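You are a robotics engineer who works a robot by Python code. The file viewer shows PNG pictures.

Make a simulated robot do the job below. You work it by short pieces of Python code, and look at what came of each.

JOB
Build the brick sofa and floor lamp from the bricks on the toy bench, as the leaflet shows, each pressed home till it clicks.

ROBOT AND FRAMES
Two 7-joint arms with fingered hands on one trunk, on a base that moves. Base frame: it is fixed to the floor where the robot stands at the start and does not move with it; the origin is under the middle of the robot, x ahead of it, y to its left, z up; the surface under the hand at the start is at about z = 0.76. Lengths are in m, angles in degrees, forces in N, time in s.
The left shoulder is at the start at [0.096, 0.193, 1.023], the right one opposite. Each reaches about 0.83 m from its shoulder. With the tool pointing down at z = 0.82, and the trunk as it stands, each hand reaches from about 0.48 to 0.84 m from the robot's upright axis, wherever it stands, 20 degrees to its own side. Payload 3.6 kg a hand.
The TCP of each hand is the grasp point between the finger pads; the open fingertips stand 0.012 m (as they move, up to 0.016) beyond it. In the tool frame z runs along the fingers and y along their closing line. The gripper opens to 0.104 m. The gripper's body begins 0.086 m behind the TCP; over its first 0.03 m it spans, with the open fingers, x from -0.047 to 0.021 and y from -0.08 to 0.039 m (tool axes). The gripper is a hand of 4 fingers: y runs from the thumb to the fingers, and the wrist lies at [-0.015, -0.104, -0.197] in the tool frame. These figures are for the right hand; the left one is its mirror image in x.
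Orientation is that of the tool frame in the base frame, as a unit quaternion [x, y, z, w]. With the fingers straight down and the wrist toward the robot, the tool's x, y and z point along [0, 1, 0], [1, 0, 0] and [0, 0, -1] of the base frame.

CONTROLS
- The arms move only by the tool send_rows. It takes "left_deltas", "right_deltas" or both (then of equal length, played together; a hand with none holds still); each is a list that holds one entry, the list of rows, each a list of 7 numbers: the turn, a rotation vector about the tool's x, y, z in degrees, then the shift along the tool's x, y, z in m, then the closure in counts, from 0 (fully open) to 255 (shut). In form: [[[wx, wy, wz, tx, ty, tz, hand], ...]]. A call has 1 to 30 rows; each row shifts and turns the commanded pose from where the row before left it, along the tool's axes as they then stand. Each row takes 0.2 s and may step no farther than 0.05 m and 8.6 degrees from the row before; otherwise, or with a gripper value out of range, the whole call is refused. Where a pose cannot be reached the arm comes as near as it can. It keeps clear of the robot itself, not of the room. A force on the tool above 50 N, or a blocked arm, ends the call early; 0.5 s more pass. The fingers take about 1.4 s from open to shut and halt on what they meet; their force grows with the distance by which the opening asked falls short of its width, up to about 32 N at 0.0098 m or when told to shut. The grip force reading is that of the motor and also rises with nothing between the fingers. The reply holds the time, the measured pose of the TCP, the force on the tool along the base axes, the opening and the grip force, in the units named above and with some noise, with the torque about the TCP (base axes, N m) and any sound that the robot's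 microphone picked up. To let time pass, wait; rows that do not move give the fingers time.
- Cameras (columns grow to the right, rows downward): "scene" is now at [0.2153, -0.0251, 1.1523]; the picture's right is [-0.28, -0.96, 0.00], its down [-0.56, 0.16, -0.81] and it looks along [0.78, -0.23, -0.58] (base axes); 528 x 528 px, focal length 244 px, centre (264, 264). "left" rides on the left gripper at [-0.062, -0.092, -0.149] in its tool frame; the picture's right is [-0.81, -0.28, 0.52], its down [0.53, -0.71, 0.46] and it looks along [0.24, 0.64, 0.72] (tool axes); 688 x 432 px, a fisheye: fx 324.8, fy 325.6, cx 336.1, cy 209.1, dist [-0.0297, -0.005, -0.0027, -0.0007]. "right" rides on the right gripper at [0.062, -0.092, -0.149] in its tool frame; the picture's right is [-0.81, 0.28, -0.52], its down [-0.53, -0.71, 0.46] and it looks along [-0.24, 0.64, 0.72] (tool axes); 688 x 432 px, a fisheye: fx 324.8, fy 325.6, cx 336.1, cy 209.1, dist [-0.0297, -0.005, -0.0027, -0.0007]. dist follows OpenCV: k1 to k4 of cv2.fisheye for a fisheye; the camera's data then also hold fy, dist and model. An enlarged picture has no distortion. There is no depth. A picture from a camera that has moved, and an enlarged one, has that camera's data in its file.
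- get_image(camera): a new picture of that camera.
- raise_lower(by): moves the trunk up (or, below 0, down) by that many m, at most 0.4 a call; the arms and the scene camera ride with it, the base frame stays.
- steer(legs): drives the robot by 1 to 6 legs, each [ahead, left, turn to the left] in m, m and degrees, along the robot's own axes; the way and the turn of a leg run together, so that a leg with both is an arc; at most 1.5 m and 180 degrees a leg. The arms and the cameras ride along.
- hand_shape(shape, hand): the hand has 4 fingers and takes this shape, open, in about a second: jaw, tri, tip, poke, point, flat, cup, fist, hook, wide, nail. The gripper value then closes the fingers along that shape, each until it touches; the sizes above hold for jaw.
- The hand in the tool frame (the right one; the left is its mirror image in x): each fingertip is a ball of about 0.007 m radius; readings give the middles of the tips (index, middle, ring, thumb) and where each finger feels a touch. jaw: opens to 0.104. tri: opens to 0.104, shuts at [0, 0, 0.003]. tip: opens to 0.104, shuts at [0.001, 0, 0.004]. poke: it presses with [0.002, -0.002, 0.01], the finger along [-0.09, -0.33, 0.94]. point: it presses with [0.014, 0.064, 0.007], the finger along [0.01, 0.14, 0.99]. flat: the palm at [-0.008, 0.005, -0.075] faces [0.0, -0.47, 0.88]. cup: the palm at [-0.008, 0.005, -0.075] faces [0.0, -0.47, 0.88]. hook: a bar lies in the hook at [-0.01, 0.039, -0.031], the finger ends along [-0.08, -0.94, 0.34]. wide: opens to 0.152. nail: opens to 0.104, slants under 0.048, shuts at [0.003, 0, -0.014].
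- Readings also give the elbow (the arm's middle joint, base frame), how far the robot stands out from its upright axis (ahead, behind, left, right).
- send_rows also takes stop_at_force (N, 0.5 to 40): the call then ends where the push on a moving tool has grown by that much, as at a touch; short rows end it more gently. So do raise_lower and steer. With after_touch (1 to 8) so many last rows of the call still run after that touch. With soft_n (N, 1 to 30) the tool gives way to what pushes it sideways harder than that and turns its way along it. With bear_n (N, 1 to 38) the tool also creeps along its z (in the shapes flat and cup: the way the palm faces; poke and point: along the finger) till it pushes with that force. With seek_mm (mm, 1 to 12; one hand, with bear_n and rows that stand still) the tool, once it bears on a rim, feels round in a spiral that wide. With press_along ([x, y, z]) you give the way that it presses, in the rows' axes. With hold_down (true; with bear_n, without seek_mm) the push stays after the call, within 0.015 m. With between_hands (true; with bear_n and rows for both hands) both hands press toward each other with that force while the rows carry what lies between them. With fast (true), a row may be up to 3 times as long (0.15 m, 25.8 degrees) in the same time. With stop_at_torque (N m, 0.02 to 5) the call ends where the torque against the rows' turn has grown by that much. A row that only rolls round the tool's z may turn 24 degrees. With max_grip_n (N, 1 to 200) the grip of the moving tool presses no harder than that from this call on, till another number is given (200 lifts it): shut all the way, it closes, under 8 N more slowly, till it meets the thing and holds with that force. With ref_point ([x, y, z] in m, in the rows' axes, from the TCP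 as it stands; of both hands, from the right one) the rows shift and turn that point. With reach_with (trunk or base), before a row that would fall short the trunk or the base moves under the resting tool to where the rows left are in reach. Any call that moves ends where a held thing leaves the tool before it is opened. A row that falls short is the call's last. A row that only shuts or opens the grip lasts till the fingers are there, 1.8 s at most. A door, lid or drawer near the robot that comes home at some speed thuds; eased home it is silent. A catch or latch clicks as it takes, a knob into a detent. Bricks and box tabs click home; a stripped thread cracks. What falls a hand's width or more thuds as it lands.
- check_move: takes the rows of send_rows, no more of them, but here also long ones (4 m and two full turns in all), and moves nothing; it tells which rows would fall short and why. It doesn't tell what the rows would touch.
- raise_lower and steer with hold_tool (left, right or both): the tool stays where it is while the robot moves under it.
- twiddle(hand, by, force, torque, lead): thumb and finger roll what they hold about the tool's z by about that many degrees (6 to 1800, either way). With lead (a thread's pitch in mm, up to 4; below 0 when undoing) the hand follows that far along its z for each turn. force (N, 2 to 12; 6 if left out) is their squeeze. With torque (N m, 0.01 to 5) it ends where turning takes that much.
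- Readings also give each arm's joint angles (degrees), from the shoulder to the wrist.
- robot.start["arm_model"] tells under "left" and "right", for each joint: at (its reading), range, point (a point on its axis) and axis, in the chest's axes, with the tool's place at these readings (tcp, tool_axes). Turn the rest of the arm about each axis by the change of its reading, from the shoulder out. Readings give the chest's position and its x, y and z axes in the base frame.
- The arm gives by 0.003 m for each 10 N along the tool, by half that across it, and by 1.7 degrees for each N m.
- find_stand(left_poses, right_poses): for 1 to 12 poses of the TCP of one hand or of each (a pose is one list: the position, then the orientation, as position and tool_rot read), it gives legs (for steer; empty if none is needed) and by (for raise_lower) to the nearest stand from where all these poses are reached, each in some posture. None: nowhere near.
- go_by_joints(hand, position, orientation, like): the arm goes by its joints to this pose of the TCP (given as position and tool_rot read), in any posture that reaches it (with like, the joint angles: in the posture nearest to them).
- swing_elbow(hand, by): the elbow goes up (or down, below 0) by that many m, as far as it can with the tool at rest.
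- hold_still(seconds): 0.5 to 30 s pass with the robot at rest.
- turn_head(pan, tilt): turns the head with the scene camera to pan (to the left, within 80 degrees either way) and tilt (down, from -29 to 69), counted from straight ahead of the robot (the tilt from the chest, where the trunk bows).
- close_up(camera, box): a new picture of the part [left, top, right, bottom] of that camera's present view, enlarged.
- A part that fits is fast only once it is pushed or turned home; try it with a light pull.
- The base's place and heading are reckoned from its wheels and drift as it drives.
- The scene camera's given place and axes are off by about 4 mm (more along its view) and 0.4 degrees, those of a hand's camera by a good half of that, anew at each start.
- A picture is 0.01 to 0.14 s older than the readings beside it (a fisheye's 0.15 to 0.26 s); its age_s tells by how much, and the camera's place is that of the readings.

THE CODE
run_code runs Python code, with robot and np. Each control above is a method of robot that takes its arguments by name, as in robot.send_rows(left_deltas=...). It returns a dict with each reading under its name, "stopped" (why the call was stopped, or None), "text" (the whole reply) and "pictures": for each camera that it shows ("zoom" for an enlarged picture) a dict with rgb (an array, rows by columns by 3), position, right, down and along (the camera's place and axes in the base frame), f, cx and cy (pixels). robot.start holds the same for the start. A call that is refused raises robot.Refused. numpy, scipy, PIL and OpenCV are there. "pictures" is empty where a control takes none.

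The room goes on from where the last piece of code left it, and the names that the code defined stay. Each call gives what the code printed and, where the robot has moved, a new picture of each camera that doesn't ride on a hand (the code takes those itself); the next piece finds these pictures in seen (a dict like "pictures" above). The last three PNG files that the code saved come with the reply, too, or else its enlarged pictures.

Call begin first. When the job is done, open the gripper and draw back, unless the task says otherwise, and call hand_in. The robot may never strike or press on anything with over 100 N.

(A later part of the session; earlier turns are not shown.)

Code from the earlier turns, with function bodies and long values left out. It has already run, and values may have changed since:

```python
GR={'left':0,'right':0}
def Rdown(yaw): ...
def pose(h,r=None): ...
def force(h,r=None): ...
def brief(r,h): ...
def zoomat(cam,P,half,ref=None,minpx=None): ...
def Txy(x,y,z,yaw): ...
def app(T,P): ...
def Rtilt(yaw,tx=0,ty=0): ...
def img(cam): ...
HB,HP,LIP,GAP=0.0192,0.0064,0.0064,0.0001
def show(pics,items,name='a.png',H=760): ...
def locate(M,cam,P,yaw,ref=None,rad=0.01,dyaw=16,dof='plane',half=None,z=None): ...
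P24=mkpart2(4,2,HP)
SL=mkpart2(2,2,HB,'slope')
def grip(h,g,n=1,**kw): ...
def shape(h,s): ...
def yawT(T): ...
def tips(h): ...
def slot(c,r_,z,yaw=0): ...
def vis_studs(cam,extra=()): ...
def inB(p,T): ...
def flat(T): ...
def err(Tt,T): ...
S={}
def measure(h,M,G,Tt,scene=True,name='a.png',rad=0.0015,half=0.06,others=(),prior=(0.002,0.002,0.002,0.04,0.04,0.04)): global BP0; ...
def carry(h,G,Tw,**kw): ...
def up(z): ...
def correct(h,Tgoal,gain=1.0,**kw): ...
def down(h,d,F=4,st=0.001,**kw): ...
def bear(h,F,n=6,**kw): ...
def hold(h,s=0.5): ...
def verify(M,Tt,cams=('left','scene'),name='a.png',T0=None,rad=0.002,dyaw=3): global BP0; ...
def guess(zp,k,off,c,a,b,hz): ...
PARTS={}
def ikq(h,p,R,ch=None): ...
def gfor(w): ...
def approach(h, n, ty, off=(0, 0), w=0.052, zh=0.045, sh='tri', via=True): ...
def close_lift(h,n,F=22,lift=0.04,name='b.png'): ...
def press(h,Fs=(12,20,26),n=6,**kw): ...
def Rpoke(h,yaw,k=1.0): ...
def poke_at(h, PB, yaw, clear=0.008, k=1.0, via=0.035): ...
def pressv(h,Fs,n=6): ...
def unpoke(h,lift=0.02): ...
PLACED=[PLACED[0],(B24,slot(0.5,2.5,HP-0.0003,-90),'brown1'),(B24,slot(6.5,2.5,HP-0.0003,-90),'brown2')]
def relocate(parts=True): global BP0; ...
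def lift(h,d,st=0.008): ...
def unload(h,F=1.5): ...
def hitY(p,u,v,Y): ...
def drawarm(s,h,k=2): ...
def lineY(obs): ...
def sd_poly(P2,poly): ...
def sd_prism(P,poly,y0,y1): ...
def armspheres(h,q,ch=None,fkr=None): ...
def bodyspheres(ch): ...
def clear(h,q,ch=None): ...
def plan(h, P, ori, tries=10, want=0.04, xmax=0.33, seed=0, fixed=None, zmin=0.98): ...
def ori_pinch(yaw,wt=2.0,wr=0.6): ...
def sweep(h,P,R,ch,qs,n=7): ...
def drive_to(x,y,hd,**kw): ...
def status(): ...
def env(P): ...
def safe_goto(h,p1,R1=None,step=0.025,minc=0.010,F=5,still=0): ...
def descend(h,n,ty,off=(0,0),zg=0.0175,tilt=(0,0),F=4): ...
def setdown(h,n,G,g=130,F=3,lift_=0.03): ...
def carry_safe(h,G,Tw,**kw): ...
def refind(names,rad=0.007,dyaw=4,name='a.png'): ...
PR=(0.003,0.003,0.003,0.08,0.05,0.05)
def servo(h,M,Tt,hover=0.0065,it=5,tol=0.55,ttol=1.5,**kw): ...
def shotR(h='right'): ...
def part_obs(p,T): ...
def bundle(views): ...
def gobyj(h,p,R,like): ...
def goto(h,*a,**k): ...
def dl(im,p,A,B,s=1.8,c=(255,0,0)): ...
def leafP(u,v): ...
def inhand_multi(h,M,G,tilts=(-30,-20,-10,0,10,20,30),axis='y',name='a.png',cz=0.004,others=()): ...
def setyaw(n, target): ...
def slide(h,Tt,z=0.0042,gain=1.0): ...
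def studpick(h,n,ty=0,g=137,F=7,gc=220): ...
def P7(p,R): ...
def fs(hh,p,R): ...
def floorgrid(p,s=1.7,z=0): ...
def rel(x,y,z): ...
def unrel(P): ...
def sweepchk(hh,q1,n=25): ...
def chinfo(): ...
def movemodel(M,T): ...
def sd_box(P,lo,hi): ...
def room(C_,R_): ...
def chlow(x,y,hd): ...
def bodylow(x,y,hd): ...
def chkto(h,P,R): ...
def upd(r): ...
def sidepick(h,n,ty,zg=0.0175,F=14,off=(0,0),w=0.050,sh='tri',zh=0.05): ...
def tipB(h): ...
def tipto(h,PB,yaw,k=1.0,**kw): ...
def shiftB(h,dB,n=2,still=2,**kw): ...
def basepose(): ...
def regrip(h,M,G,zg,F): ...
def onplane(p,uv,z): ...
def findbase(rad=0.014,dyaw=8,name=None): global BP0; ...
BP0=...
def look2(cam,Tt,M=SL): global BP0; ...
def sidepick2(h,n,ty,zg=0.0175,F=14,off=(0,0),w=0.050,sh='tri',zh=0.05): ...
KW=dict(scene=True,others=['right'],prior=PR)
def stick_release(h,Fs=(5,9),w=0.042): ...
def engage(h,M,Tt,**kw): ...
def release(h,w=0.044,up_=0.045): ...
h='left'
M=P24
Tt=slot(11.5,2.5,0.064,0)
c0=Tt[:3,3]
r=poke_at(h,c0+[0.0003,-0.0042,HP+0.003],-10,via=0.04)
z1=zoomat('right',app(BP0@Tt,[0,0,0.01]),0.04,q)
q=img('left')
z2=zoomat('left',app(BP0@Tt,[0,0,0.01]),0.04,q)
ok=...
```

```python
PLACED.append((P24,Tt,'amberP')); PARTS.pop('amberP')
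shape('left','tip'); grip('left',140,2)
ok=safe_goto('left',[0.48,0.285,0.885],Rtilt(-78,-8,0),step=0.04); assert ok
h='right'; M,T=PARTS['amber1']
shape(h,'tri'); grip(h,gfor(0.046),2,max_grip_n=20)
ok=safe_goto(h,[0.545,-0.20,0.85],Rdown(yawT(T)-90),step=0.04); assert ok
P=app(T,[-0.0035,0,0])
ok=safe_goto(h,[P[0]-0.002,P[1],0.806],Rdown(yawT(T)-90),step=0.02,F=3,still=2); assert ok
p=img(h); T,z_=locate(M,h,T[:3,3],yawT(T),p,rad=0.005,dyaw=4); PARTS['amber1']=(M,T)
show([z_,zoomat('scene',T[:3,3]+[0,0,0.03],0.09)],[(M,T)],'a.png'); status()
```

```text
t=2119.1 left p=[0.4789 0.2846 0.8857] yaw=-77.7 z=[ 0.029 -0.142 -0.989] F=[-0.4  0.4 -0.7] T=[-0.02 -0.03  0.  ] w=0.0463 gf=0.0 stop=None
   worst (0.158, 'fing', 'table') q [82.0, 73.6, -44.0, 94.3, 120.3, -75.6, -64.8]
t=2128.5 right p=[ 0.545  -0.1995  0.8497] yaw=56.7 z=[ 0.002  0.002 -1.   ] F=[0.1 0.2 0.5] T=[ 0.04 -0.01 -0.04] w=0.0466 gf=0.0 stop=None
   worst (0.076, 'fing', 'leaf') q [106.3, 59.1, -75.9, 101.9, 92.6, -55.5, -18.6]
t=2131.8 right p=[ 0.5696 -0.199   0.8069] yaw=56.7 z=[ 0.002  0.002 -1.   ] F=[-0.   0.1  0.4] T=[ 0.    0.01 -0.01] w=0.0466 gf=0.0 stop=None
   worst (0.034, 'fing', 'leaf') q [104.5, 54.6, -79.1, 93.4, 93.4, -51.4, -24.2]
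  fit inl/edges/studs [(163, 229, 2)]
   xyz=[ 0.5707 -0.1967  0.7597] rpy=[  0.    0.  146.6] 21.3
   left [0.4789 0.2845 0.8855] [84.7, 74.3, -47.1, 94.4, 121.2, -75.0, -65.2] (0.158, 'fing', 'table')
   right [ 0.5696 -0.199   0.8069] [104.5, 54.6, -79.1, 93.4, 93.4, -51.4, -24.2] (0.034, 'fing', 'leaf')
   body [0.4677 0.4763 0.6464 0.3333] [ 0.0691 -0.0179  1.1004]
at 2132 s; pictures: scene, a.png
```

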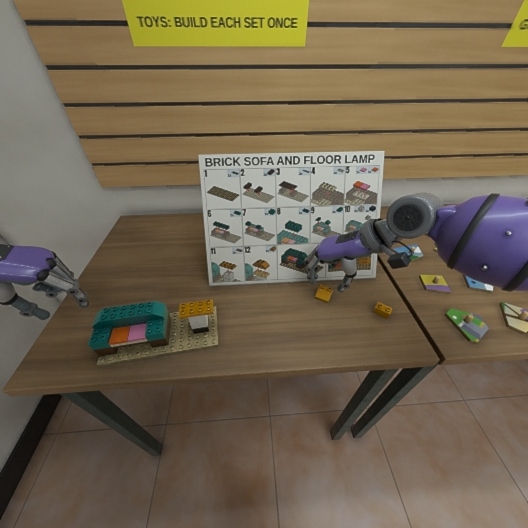

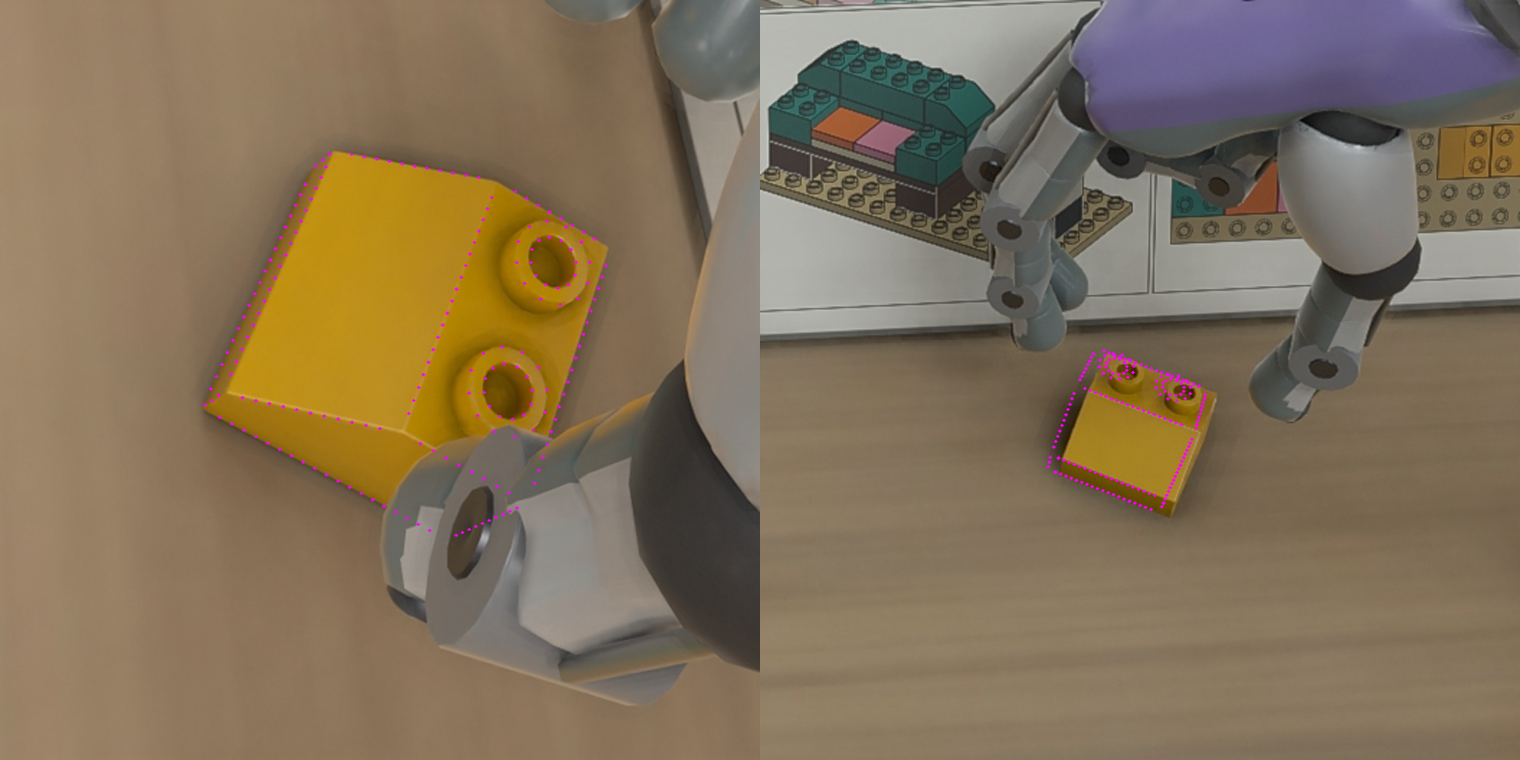

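```python
G,T=sidepick2(h,'amber1',-90,zg=0.0140,F=16,off=(-0.003,0),w=0.046,zh=0.044)
```

```text
t=2132.7 right p=[ 0.5722 -0.1984  0.8042] yaw=56.7 z=[ 0.002  0.002 -1.   ] F=[-0.4 -1.2  0.6] T=[ 0.    0.   -0.03] w=0.0466 gf=0.1 stop=None
  fit inl/edges/studs [(168, 229, 2)]
   xyz=[ 0.5684 -0.1976  0.7597] rpy=[  0.    0.  146.7] 22.0
t=2134.8 right p=[ 0.5712 -0.1999  0.7763] yaw=56.3 z=[-0.004 -0.004 -1.   ] F=[-0.1 -0.4 -0.1] T=[-0.    0.01 -0.01] w=0.0466 gf=0.1 stop=None
t=2135.3 right p=[ 0.5711 -0.1998  0.7763] yaw=56.3 z=[-0.004 -0.004 -1.   ] F=[-0.3 -0.3  0.5] T=[-0.02 -0.05  0.01] w=0.0466 gf=0.1 stop=None
  fit inl/edges/studs [(173, 229, 0)]
   world xyz=[ 0.5717 -0.1975  0.7601] rpy=[ -0.   -0.1 146.7] in hand xyz=[0.0025 0.0009 0.0162] rpy=[179.7  -0.1  -0.4]
   trim [-0.4  0.9  2.2]
  fit inl/edges/studs [(172, 229, 0)]
   world xyz=[ 0.5705 -0.1977  0.7598] rpy=[ -0.1  -0.1 146.8] in hand xyz=[0.0031 0.0003 0.0141] rpy=[179.7   0.   -0.4]
t=2138.1 right p=[ 0.5712 -0.1994  0.7752] yaw=56.3 z=[-0.004 -0.004 -1.   ] F=[-0.5  1.3 -0.1] T=[ 0.    0.02 -0.01] w=0.0266 gf=16.3 stop=None
   tips [[7.9, 18.9, 3.4], [-8.2, 20.1, 3.5], [-24.2, -6.4, -62.8], [0.5, -21.6, 3.0]] touch [[0.0084, 0.0152, 0.0036], [-0.0079, 0.015, 0.0036], None, [0.0006, -0.0171, 0.0029]]
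t=2139.0 right p=[ 0.5713 -0.2003  0.7787] yaw=56.3 z=[-0.002 -0.004 -1.   ] F=[ 0.6  0.9 -0.7] T=[-0.    0.01  0.02] w=0.0263 gf=16.1 stop=None
  fit inl/edges/studs [(152, 229, 0)]
   world xyz=[ 0.5688 -0.1988  0.7657] rpy=[  0.7  -1.2 147. ] in hand xyz=[ 0.0037 -0.0005  0.014 ] rpy=[-179.4    1.2   -0.6]
t=2142.0 right p=[ 0.5713 -0.2004  0.7787] yaw=56.3 z=[-0.004 -0.004 -1.   ] F=[-0.2  0.1  0.6] T=[-0.02 -0.02  0.  ] w=0.0262 gf=15.7 stop=None
   tips [[7.9, 18.9, 3.4], [-8.9, 18.9, 4.2], [-24.3, -4.9, -65.5], [1.2, -22.7, 3.4]] touch [[0.0077, 0.0144, 0.0042], [-0.0079, 0.0155, 0.0048], None, [-0.0001, -0.017, 0.0025]]
  fit inl/edges/studs [(153, 229, 0)]
   world xyz=[ 0.5688 -0.199   0.7661] rpy=[  0.8  -1.1 146.9] in hand xyz=[ 0.0038 -0.0007  0.0136] rpy=[-179.3    1.1   -0.6]
at 2142 s; pictures: scene, a.png
```

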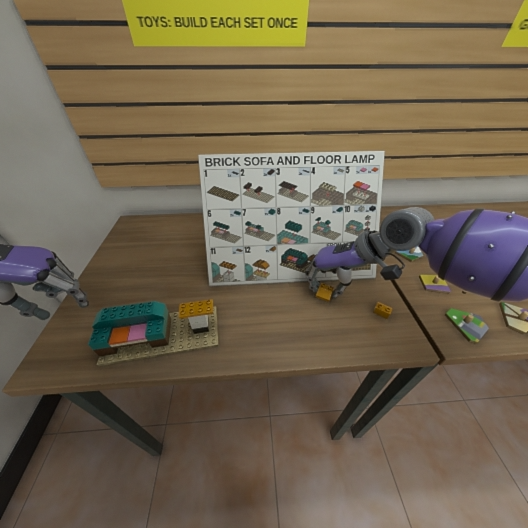

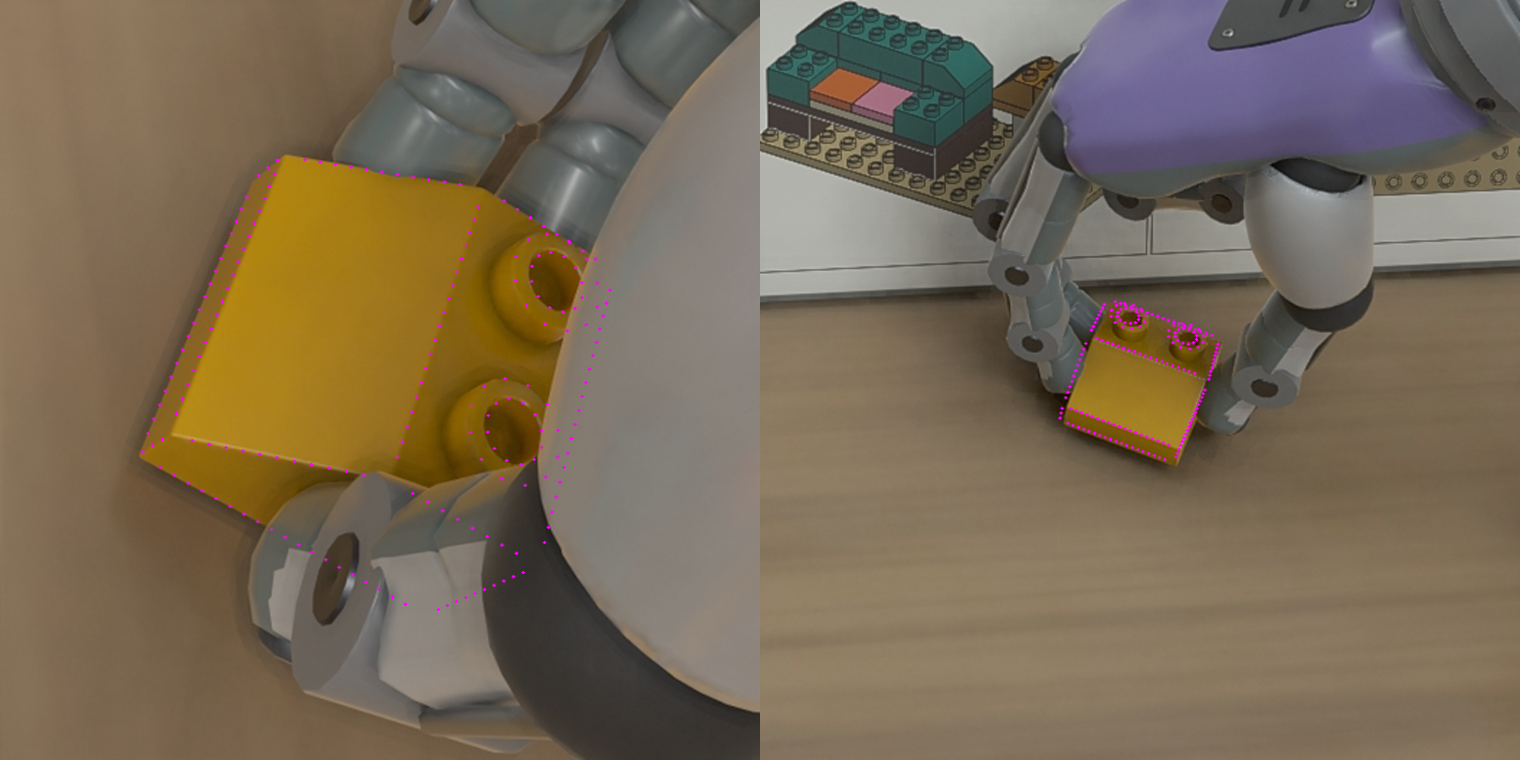

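```python
M=SL; Tt=slot(10.5,2.5,0.0704,180)
r=carry(h,G,Txy(0.55,-0.19,0.785,145),step=0.008,ang=3,stop_at_force=4); assert not r['stopped']
r=carry(h,G,Txy(0.53,-0.10,0.81,120),step=0.012,ang=3); assert not r['stopped']; tips(h)
r=carry(h,G,Txy(0.515,-0.01,0.856,98),step=0.012,ang=3); assert not r['stopped']; tips(h); print(r['right_joint angles'])
r=carry(h,G,BP0@Tt@up(0.026),step=0.01,ang=3); assert not r['stopped']
r=carry(h,G,BP0@Tt@up(0.016),step=0.005,ang=3,still=2,stop_at_force=3); assert not r['stopped']; print(r['right_joint angles']); tips(h)
KW=dict(scene=False,others=['left'],prior=PR)
G,T=measure(h,M,G,Tt,name='a.png',rad=0.002,**KW)
```

```text
t=2143.5 right p=[ 0.5528 -0.1902  0.8014] yaw=54.5 z=[ 0.026  0.004 -1.   ] F=[-0.  -0.2  0. ] T=[-0.02  0.02 -0.03] w=0.0256 gf=16.2 stop=None
t=2145.8 right p=[ 0.5337 -0.1035  0.8238] yaw=29.5 z=[ 0.012 -0.008 -1.   ] F=[-0.2  0.7  0.7] T=[0.   0.01 0.01] w=0.0256 gf=16.0 stop=None
   tips [[8.5, 19.1, 4.4], [-8.9, 18.9, 4.2], [-24.9, -4.2, -64.7], [-0.4, -22.0, 2.2]] touch [[0.0092, 0.0138, 0.0044], [-0.0084, 0.015, 0.0042], None, [0.0008, -0.0164, 0.0027]]
t=2148.1 right p=[ 0.5157 -0.0138  0.8684] yaw=7.4 z=[ 0.018 -0.021 -1.   ] F=[ 0.5  0.3 -0.2] T=[-0.01  0.04  0.  ] w=0.0256 gf=16.2 stop=None
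   tips [[8.5, 19.1, 4.4], [-8.9, 18.9, 4.2], [-24.9, -4.2, -64.7], [1.4, -21.8, 3.6]] touch [[0.0086, 0.0152, 0.0037], [-0.008, 0.015, 0.0029], None, [0.0012, -0.0173, 0.0034]]
[109.2, 25.8, -79.7, 115.8, 42.7, -92.3, 76.2]
t=2150.7 right p=[0.5036 0.094  0.8694] yaw=5.5 z=[ 0.017 -0.023 -1.   ] F=[ 0.1 -0.3 -0.6] T=[ 0.    0.   -0.03] w=0.0256 gf=15.8 stop=None
t=2151.7 right p=[0.5028 0.0917 0.8606] yaw=4.9 z=[ 0.007 -0.011 -1.   ] F=[-0.4 -0.4  0. ] T=[-0.    0.05  0.01] w=0.0256 gf=15.3 stop=None
[109.6, 6.1, -82.3, 102.4, 40.2, -97.2, 83.7]
   tips [[8.5, 19.1, 4.4], [-8.9, 18.9, 4.2], [-24.9, -4.2, -64.7], [1.4, -21.8, 3.6]] touch [[0.0095, 0.0146, 0.0045], [-0.0078, 0.0151, 0.0038], None, [0.0011, -0.017, 0.003]]
   struct[right] studs 32/33 med 0.06 xyz=[0.496  0.1608 0.7602] rpy=[ -0.3   0.1 -84. ]
   struct[left] studs 32/33 med 0.06 xyz=[0.497  0.1613 0.759 ] rpy=[ -0.1   0.  -84.2]
  fit inl/edges/studs [(152, 229, 0), (177, 229, 0)]
   ERR mm/deg [ 2.01 -0.95 14.75 -0.16 -0.96 -0.93]  in hand xyz=[ 0.0041 -0.0009  0.0135] rpy=[-179.2   -0.1   -0.3]
at 2152 s; pictures: scene, a.png
```

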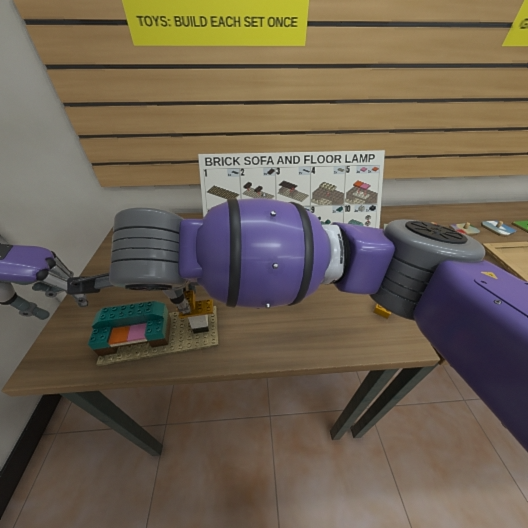

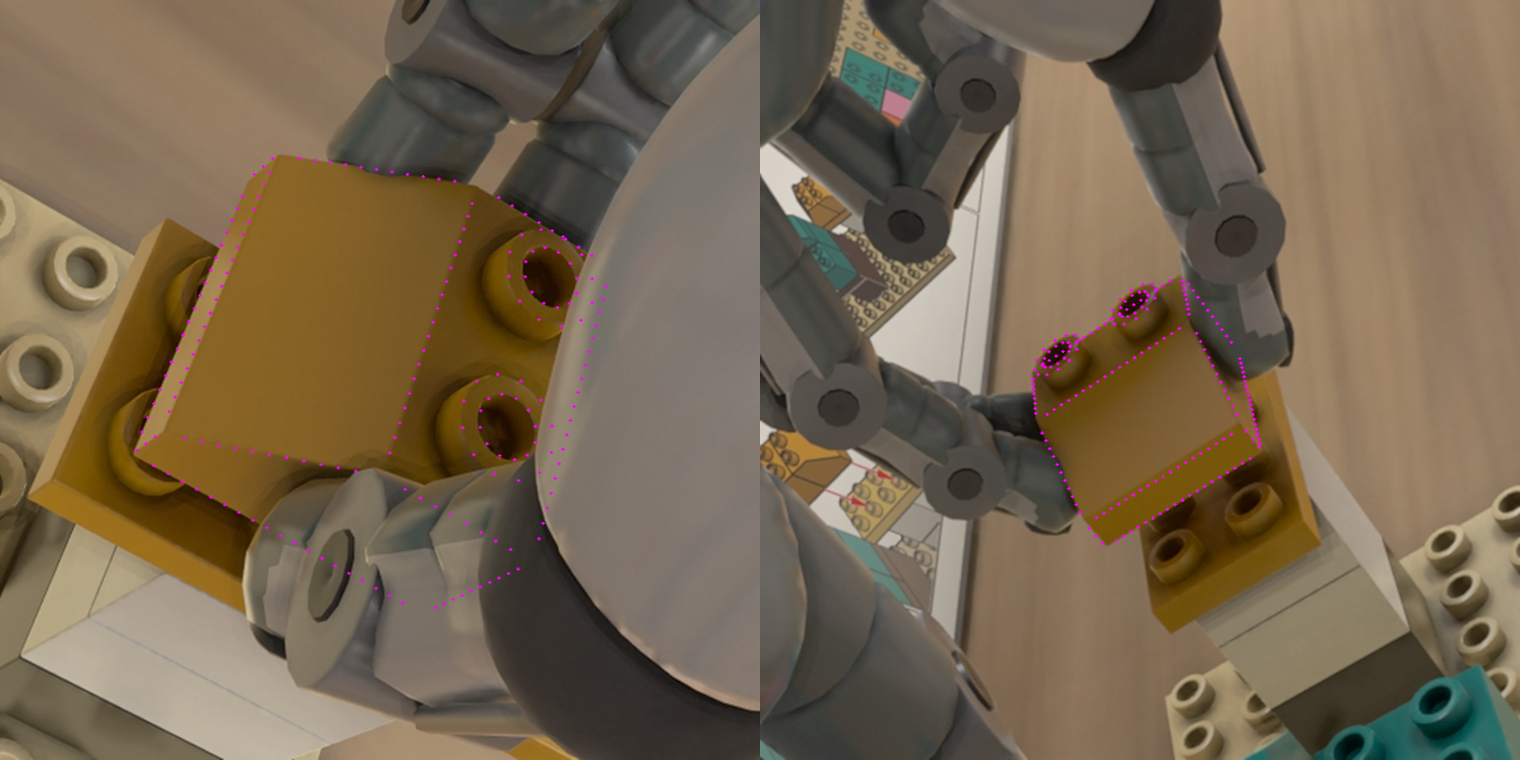

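```python
ok=servo(h,M,Tt,hover=0.007,name='b.png',tol=0.55,**KW); print(ok,err(Tt,S['T']).round(2)); tips(h)
if ok: print(engage(h,M,Tt,**KW))
```

```text
struct[right] studs 34/35 med 0.05 xyz=[0.4969 0.1608 0.7595] rpy=[ -0.1  -0.1 -84. ]
   struct[left] studs 36/36 med 0.06 xyz=[0.497  0.1612 0.759 ] rpy=[ -0.1   0.  -84.2]
  fit inl/edges/studs [(161, 229, 0), (167, 229, 0)]
   ERR mm/deg [-0.16 -0.19  7.92 -0.27  0.02 -0.15]  in hand xyz=[ 0.0041 -0.0008  0.0136] rpy=[-179.2    0.1   -0.2]
True [-0.16 -0.19  7.92 -0.27  0.02 -0.15]
   tips [[8.5, 19.1, 4.4], [-8.9, 18.9, 4.2], [-24.9, -4.2, -64.7], [1.4, -21.8, 3.6]] touch [[0.0085, 0.0144, 0.0042], [-0.0083, 0.015, 0.003], None, [0.0011, -0.0165, 0.0029]]
t=2155.0 right p=[0.5043 0.0928 0.8475] yaw=5.6 z=[ 0.007  0.001 -1.   ] F=[ 0.2  0.8 -0.3] T=[ 0.04 -0.   -0.03] w=0.0263 gf=16.1 stop=stopped in row 10 (right hand): the force on the tool changed by as much as was asked; the commanded pose now lies on the row's line, as far along as the tool got
   > stopped in row 10 (right hand): the force on the tool changed by as much as was asked; the commanded pose now lies on the row's line, as far along as the tool got
   struct[right] studs 35/37 med 0.06 xyz=[0.4975 0.1599 0.7596] rpy=[  0.1  -0.  -84.1]
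   struct[left] studs 36/36 med 0.06 xyz=[0.4968 0.1609 0.759 ] rpy=[ -0.1   0.  -84.2]
  fit inl/edges/studs [(161, 229, 0), (150, 229, 0)]
   ERR mm/deg [-0.23 -0.07  3.25 -0.46  0.86 -0.37]  in hand xyz=[ 0.004  -0.0009  0.0134] rpy=[-179.1    0.9   -0. ]
True
at 2155 s; pictures: scene, b.png, a.png
```

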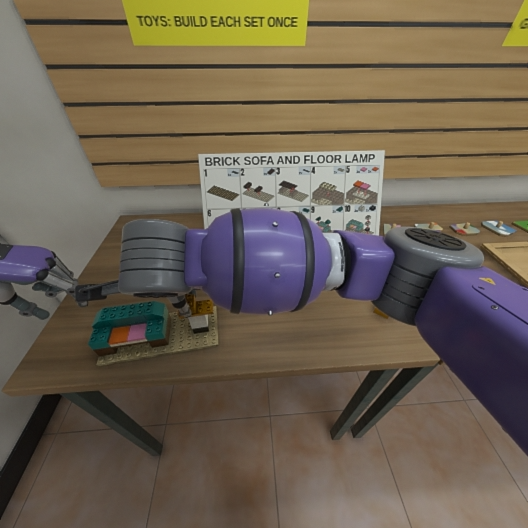

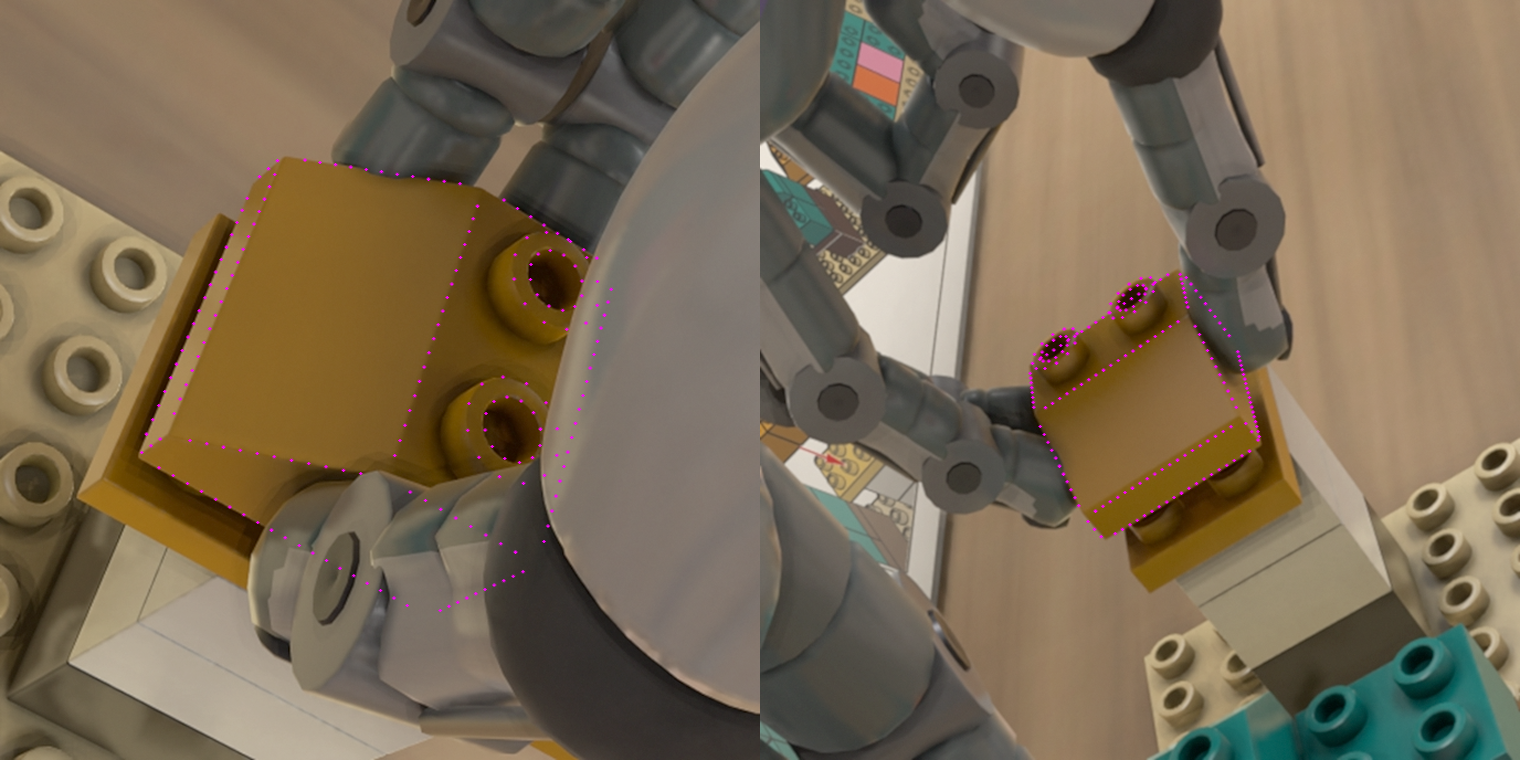

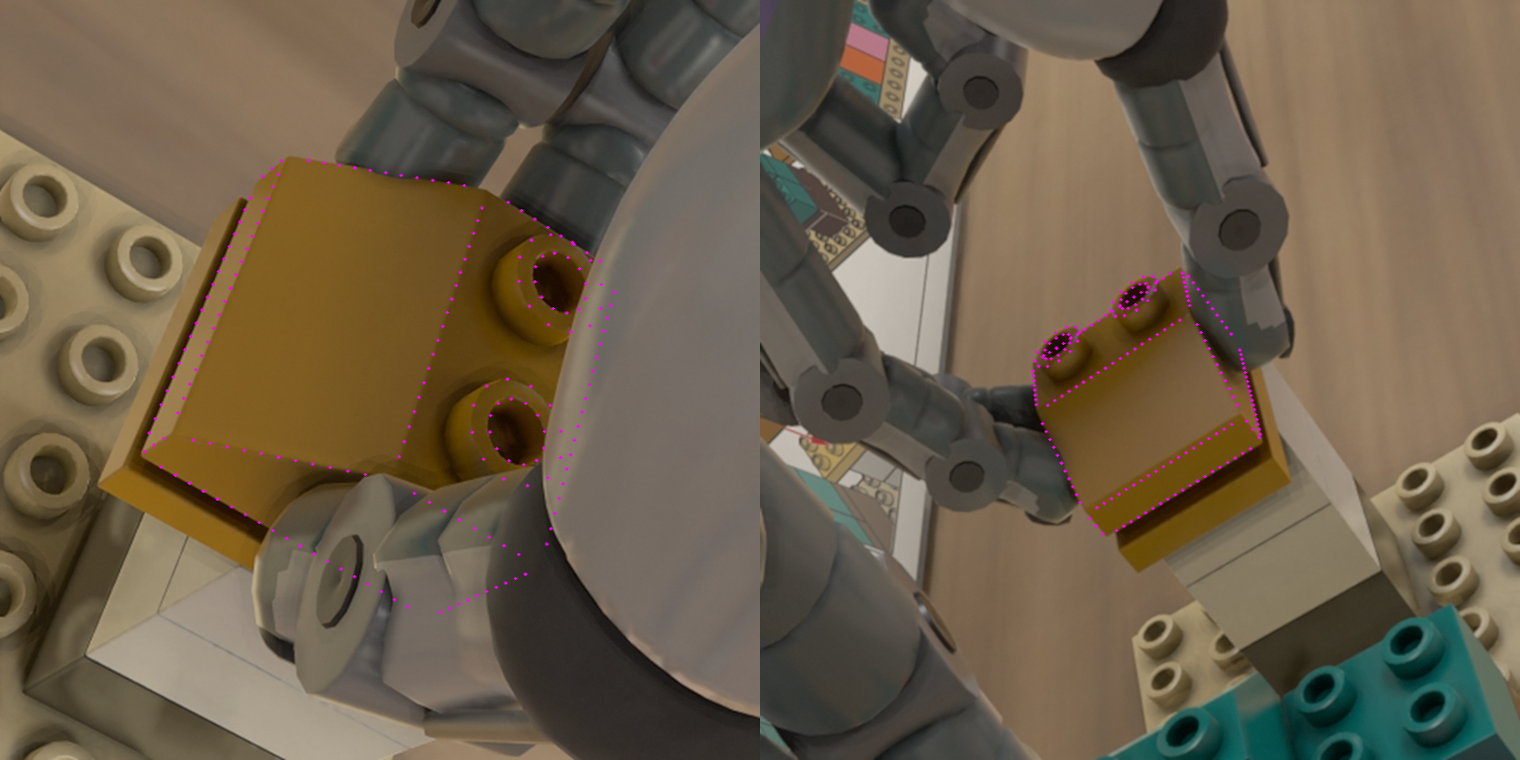

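```python
def careful_press(h,Fs,lim=1.6,n=6):
    for F in Fs:
        v=pose(h)[1].inv().apply([0,0,-1.0]); r=bear(h,F,n,press_along=[float(x) for x in v])
        if 'click' in r['text']: return True
        if r['stopped']: return False
        r=hold(h,0.5); f=force(h)
        if 'click' in r['text']: return True
        if np.hypot(f[0],f[1])>lim:
            d=np.array([f[0],f[1],0])*0.00025; dv=pose(h)[1].inv().apply(d)
            r=upd(robot.send_rows(**{h+'_deltas':[[[0,0,0,*map(float,dv),GR[h]]]+[[0,0,0,0,0,0,GR[h]]]*3]})); brief(r,h)
            if 'click' in r['text']: return True
    return False
r=grip(h,255,2,max_grip_n=24); brief(r,h)
ok=careful_press(h,(5,8,11,13)); tips(h); print(ok)
T=verify(M,Tt,cams=('right','left'),T0=Tt@up(0 if ok else 0.0015),rad=0.001,dyaw=1)
```

```text
t=2155.7 right p=[0.5044 0.0928 0.8476] yaw=5.6 z=[ 0.007  0.001 -1.   ] F=[-0.   0.3  0.8] T=[ 0.03 -0.01 -0.05] w=0.0235 gf=23.8 stop=None
t=2157.0 right p=[0.5046 0.093  0.8472] yaw=5.6 z=[ 0.01   0.001 -1.   ] F=[-0.5 -0.8  4.2] T=[ 0.    0.02 -0.06] w=0.0234 gf=24.2 stop=None
t=2157.5 right p=[0.5046 0.093  0.8472] yaw=5.6 z=[ 0.01   0.001 -1.   ] F=[0.2 0.3 4.5] T=[ 0.04  0.03 -0.04] w=0.0234 gf=24.1 stop=None
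t=2158.9 right p=[0.5045 0.0937 0.8477] yaw=5.6 z=[ 0.012  0.005 -1.   ] F=[ 1.1 -0.6  7.7] T=[-0.01  0.05 -0.04] w=0.0235 gf=24.3 stop=None
t=2159.4 right p=[0.5045 0.0937 0.8477] yaw=5.6 z=[ 0.012  0.005 -1.   ] F=[-0.8  0.4  7.3] T=[ 0.01  0.03 -0.03] w=0.0235 gf=23.5 stop=None
t=2160.8 right p=[0.5038 0.0931 0.8451] yaw=5.6 z=[ 0.015  0.006 -1.   ] F=[-1.9 -1.1 10.2] T=[ 0.01  0.   -0.03] w=0.0239 gf=24.0 stop=None
t=2161.3 right p=[0.5038 0.0931 0.8451] yaw=5.6 z=[ 0.015  0.006 -1.   ] F=[-1.1 -1.1  9.7] T=[-0.    0.05 -0.07] w=0.0239 gf=24.0 stop=None
t=2162.7 right p=[0.5046 0.0936 0.843 ] yaw=5.7 z=[ 0.015  0.006 -1.   ] F=[-0.4 -0.2 13.3] T=[-0.05  0.04 -0.07] w=0.0239 gf=24.0 stop=None
   > heard: click
   tips [[9.2, 18.4, 3.6], [-8.8, 18.9, 2.9], [-24.9, -4.2, -64.7], [1.2, -22.0, 2.1]] touch [[0.0092, 0.0137, 0.0042], [-0.0087, 0.0138, 0.0025], None, [0.0011, -0.0167, 0.0034]]
True
   struct[right] studs 35/37 med 0.06 xyz=[0.4964 0.1612 0.7596] rpy=[ -0.1  -0.  -83.9]
   struct[left] studs 24/24 med 0.04 xyz=[0.4956 0.16   0.7604] rpy=[  0.   -0.  -84.2]
  fit inl/edges/studs [(158, 229, 0), (152, 229, 0)]
   VERIFY [-0.32 -0.05  0.01 -0.16 -0.02 -0.56]
at 2163 s; pictures: scene, a.png
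```

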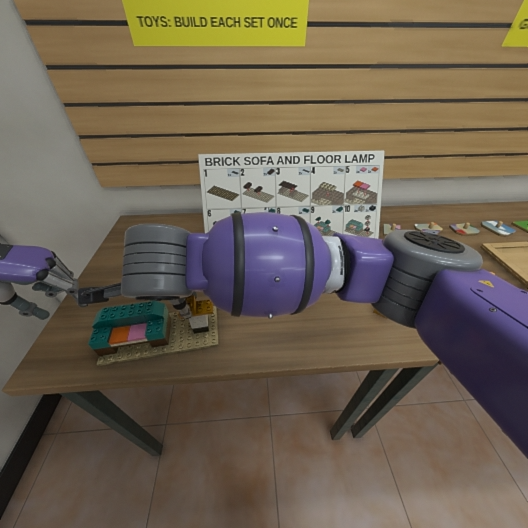

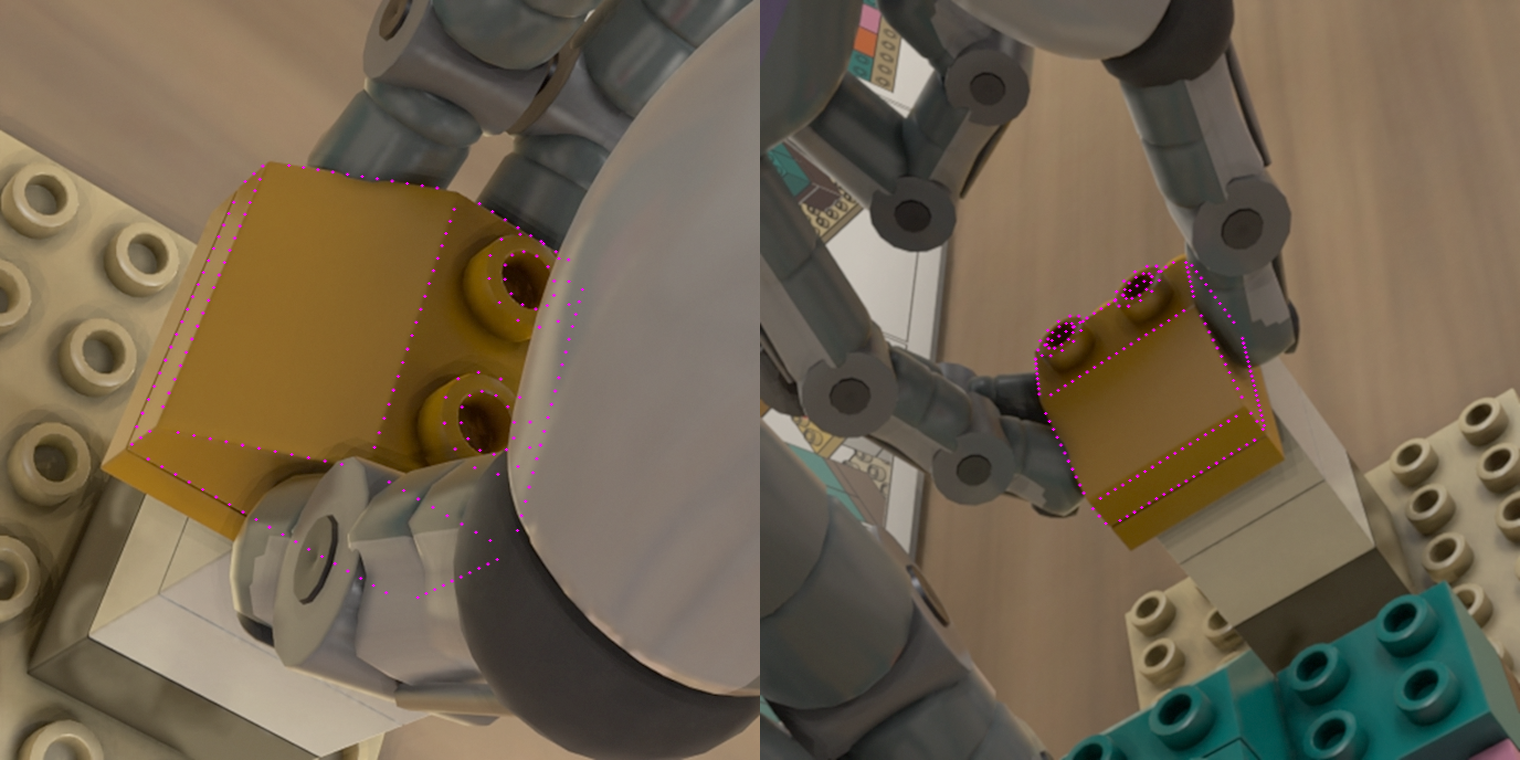

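```python
release(h)
ok=safe_goto(h,[0.51,-0.10,0.90],Rdown(25),step=0.04); assert ok
ok=safe_goto(h,[0.51,-0.31,0.85],Rdown(50),step=0.05); assert ok
findbase()
T=verify(M,Tt,cams=('left','scene'),rad=0.001,dyaw=1,name='b.png')
PLACED.append((SL,Tt,'amber1')); PARTS.pop('amber1')
M,T=PARTS['amber2']
G,T=sidepick2(h,'amber2',90,zg=0.0140,F=16,off=(-0.0025,0),w=0.046,zh=0.046)
```

```text
t=2163.9 right p=[0.5053 0.0931 0.8433] yaw=5.4 z=[ 0.01   0.001 -1.   ] F=[0.5 0.3 1.8] T=[-0.01  0.   -0.09] w=0.0233 gf=23.7 stop=None
t=2165.5 right p=[0.5053 0.0931 0.8432] yaw=5.6 z=[ 0.01   0.001 -1.   ] F=[-0.1 -0.3  0.3] T=[0.03 0.03 0.01] w=0.0443 gf=0.0 stop=None
t=2166.7 right p=[0.5051 0.0944 0.8559] yaw=5.6 z=[ 0.01   0.001 -1.   ] F=[ 0.6  0.7 -0.1] T=[ 0.01 -0.02 -0.01] w=0.0448 gf=0.1 stop=None
t=2168.4 right p=[0.5047 0.0924 0.9012] yaw=5.6 z=[ 0.01   0.001 -1.   ] F=[ 0.4 -0.   0.7] T=[-0.01 -0.   -0.01] w=0.0448 gf=0.0 stop=None
t=2178.3 right p=[ 0.5102 -0.1011  0.8993] yaw=25.1 z=[-0.004 -0.001 -1.   ] F=[-0.4  0.4 -0.9] T=[0.02 0.01 0.01] w=0.0448 gf=0.0 stop=None
   worst (0.121, 'fing', 'leaf') q [108.1, 46.8, -70.0, 122.6, 58.7, -77.8, 48.1]
t=2189.2 right p=[ 0.5094 -0.3103  0.848 ] yaw=50.1 z=[-0.    -0.002 -1.   ] F=[0.2 0.2 0.2] T=[ 0.04 -0.01  0.01] w=0.0448 gf=0.1 stop=None
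   worst (0.101, 'fing', 'leaf') q [95.7, 75.1, -64.9, 104.2, 98.9, -56.3, -27.4]
   struct[scene] studs 49/51 med 0.10 xyz=[0.4957 0.1596 0.7599] rpy=[  0.1  -0.  -84.1]
   base moved xyz=[0.0004 0.     0.    ] rpy=[0.  0.  0.1]  now xyz=[0.4957 0.1596 0.7597] rpy=[  0.    0.  -84.1]
   struct[left] studs 27/27 med 0.04 xyz=[0.4959 0.1604 0.7602] rpy=[ -0.    0.2 -84.1]
   struct[scene] studs 68/68 med 0.08 xyz=[0.4957 0.1596 0.7599] rpy=[  0.1  -0.1 -84.2]
  fit inl/edges/studs [(131, 229, 2), (163, 242, 2)]
   VERIFY [-0.39  0.06  0.13 -0.11  0.59 -0.2 ]
t=2190.6 right p=[ 0.5126 -0.3182  0.8047] yaw=49.5 z=[-0.    -0.002 -1.   ] F=[0.5 0.4 0.9] T=[ 0.01 -0.03 -0.01] w=0.0465 gf=0.0 stop=None
  fit inl/edges/studs [(198, 242, 2)]
   xyz=[ 0.517  -0.3196  0.7597] rpy=[  0.    0.  -40.2] 21.2
t=2192.6 right p=[ 0.513  -0.3171  0.7768] yaw=49.9 z=[-0.    -0.002 -1.   ] F=[ 0.7  0.2 -0.8] T=[ 0.02 -0.02  0.01] w=0.0465 gf=0.1 stop=None
t=2193.1 right p=[ 0.513  -0.3171  0.7768] yaw=49.9 z=[-0.    -0.002 -1.   ] F=[0.  0.  0.3] T=[-0.05 -0.01  0.02] w=0.0465 gf=0.1 stop=None
  fit inl/edges/studs [(177, 242, 2)]
   world xyz=[ 0.5163 -0.3188  0.7583] rpy=[ -0.1   0.  -40. ] in hand xyz=[-0.0034  0.0009  0.0169] rpy=[-179.9   -0.1  179.9]
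   trim [-0.9  0.9  2.9]
  fit inl/edges/studs [(171, 242, 2)]
   world xyz=[ 0.5184 -0.3182  0.7594] rpy=[ -0.2   0.1 -40.1] in hand xyz=[-0.003  -0.0006  0.0145] rpy=[180.   -0.1 179.9]
t=2195.8 right p=[ 0.5143 -0.3153  0.7739] yaw=49.9 z=[-0.    -0.002 -1.   ] F=[-0.1  0.4  0.5] T=[ 0.04 -0.01 -0.04] w=0.0244 gf=15.8 stop=None
   tips [[8.5, 18.2, 4.2], [-8.6, 19.8, 2.6], [-25.3, -7.1, -60.4], [0.4, -21.3, 2.5]] touch [[0.0082, 0.0146, 0.0044], [-0.0092, 0.0151, 0.0024], None, [0.0, -0.017, 0.003]]
t=2196.7 right p=[ 0.5133 -0.3159  0.7791] yaw=49.9 z=[-0.    -0.002 -1.   ] F=[-0.3  0.1 -0.2] T=[ 0.01 -0.04  0.02] w=0.0239 gf=15.5 stop=None
  fit inl/edges/studs [(156, 242, 2)]
   world xyz=[ 0.5171 -0.3196  0.7644] rpy=[ -0.4  -1.1 -37.9] in hand xyz=[-0.0039 -0.0007  0.0144] rpy=[179.7   1.  177.8]
t=2199.7 right p=[ 0.5134 -0.3159  0.7791] yaw=49.9 z=[-0.    -0.002 -1.   ] F=[0.4 0.8 0.1] T=[0.01 0.   0.03] w=0.0239 gf=16.0 stop=None
   tips [[7.9, 19.3, 3.7], [-8.6, 19.8, 2.6], [-24.5, -5.7, -66.3], [-1.1, -21.6, 3.9]] touch [[0.008, 0.0137, 0.0041], [-0.0092, 0.0149, 0.0033], None, [-0.0011, -0.0174, 0.0029]]
  fit inl/edges/studs [(154, 242, 2)]
   world xyz=[ 0.5171 -0.3196  0.7642] rpy=[ -0.4  -1.  -37.9] in hand xyz=[-0.004  -0.0006  0.0145] rpy=[179.7   1.  177.7]
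at 2200 s; pictures: scene, b.png, a.png
```

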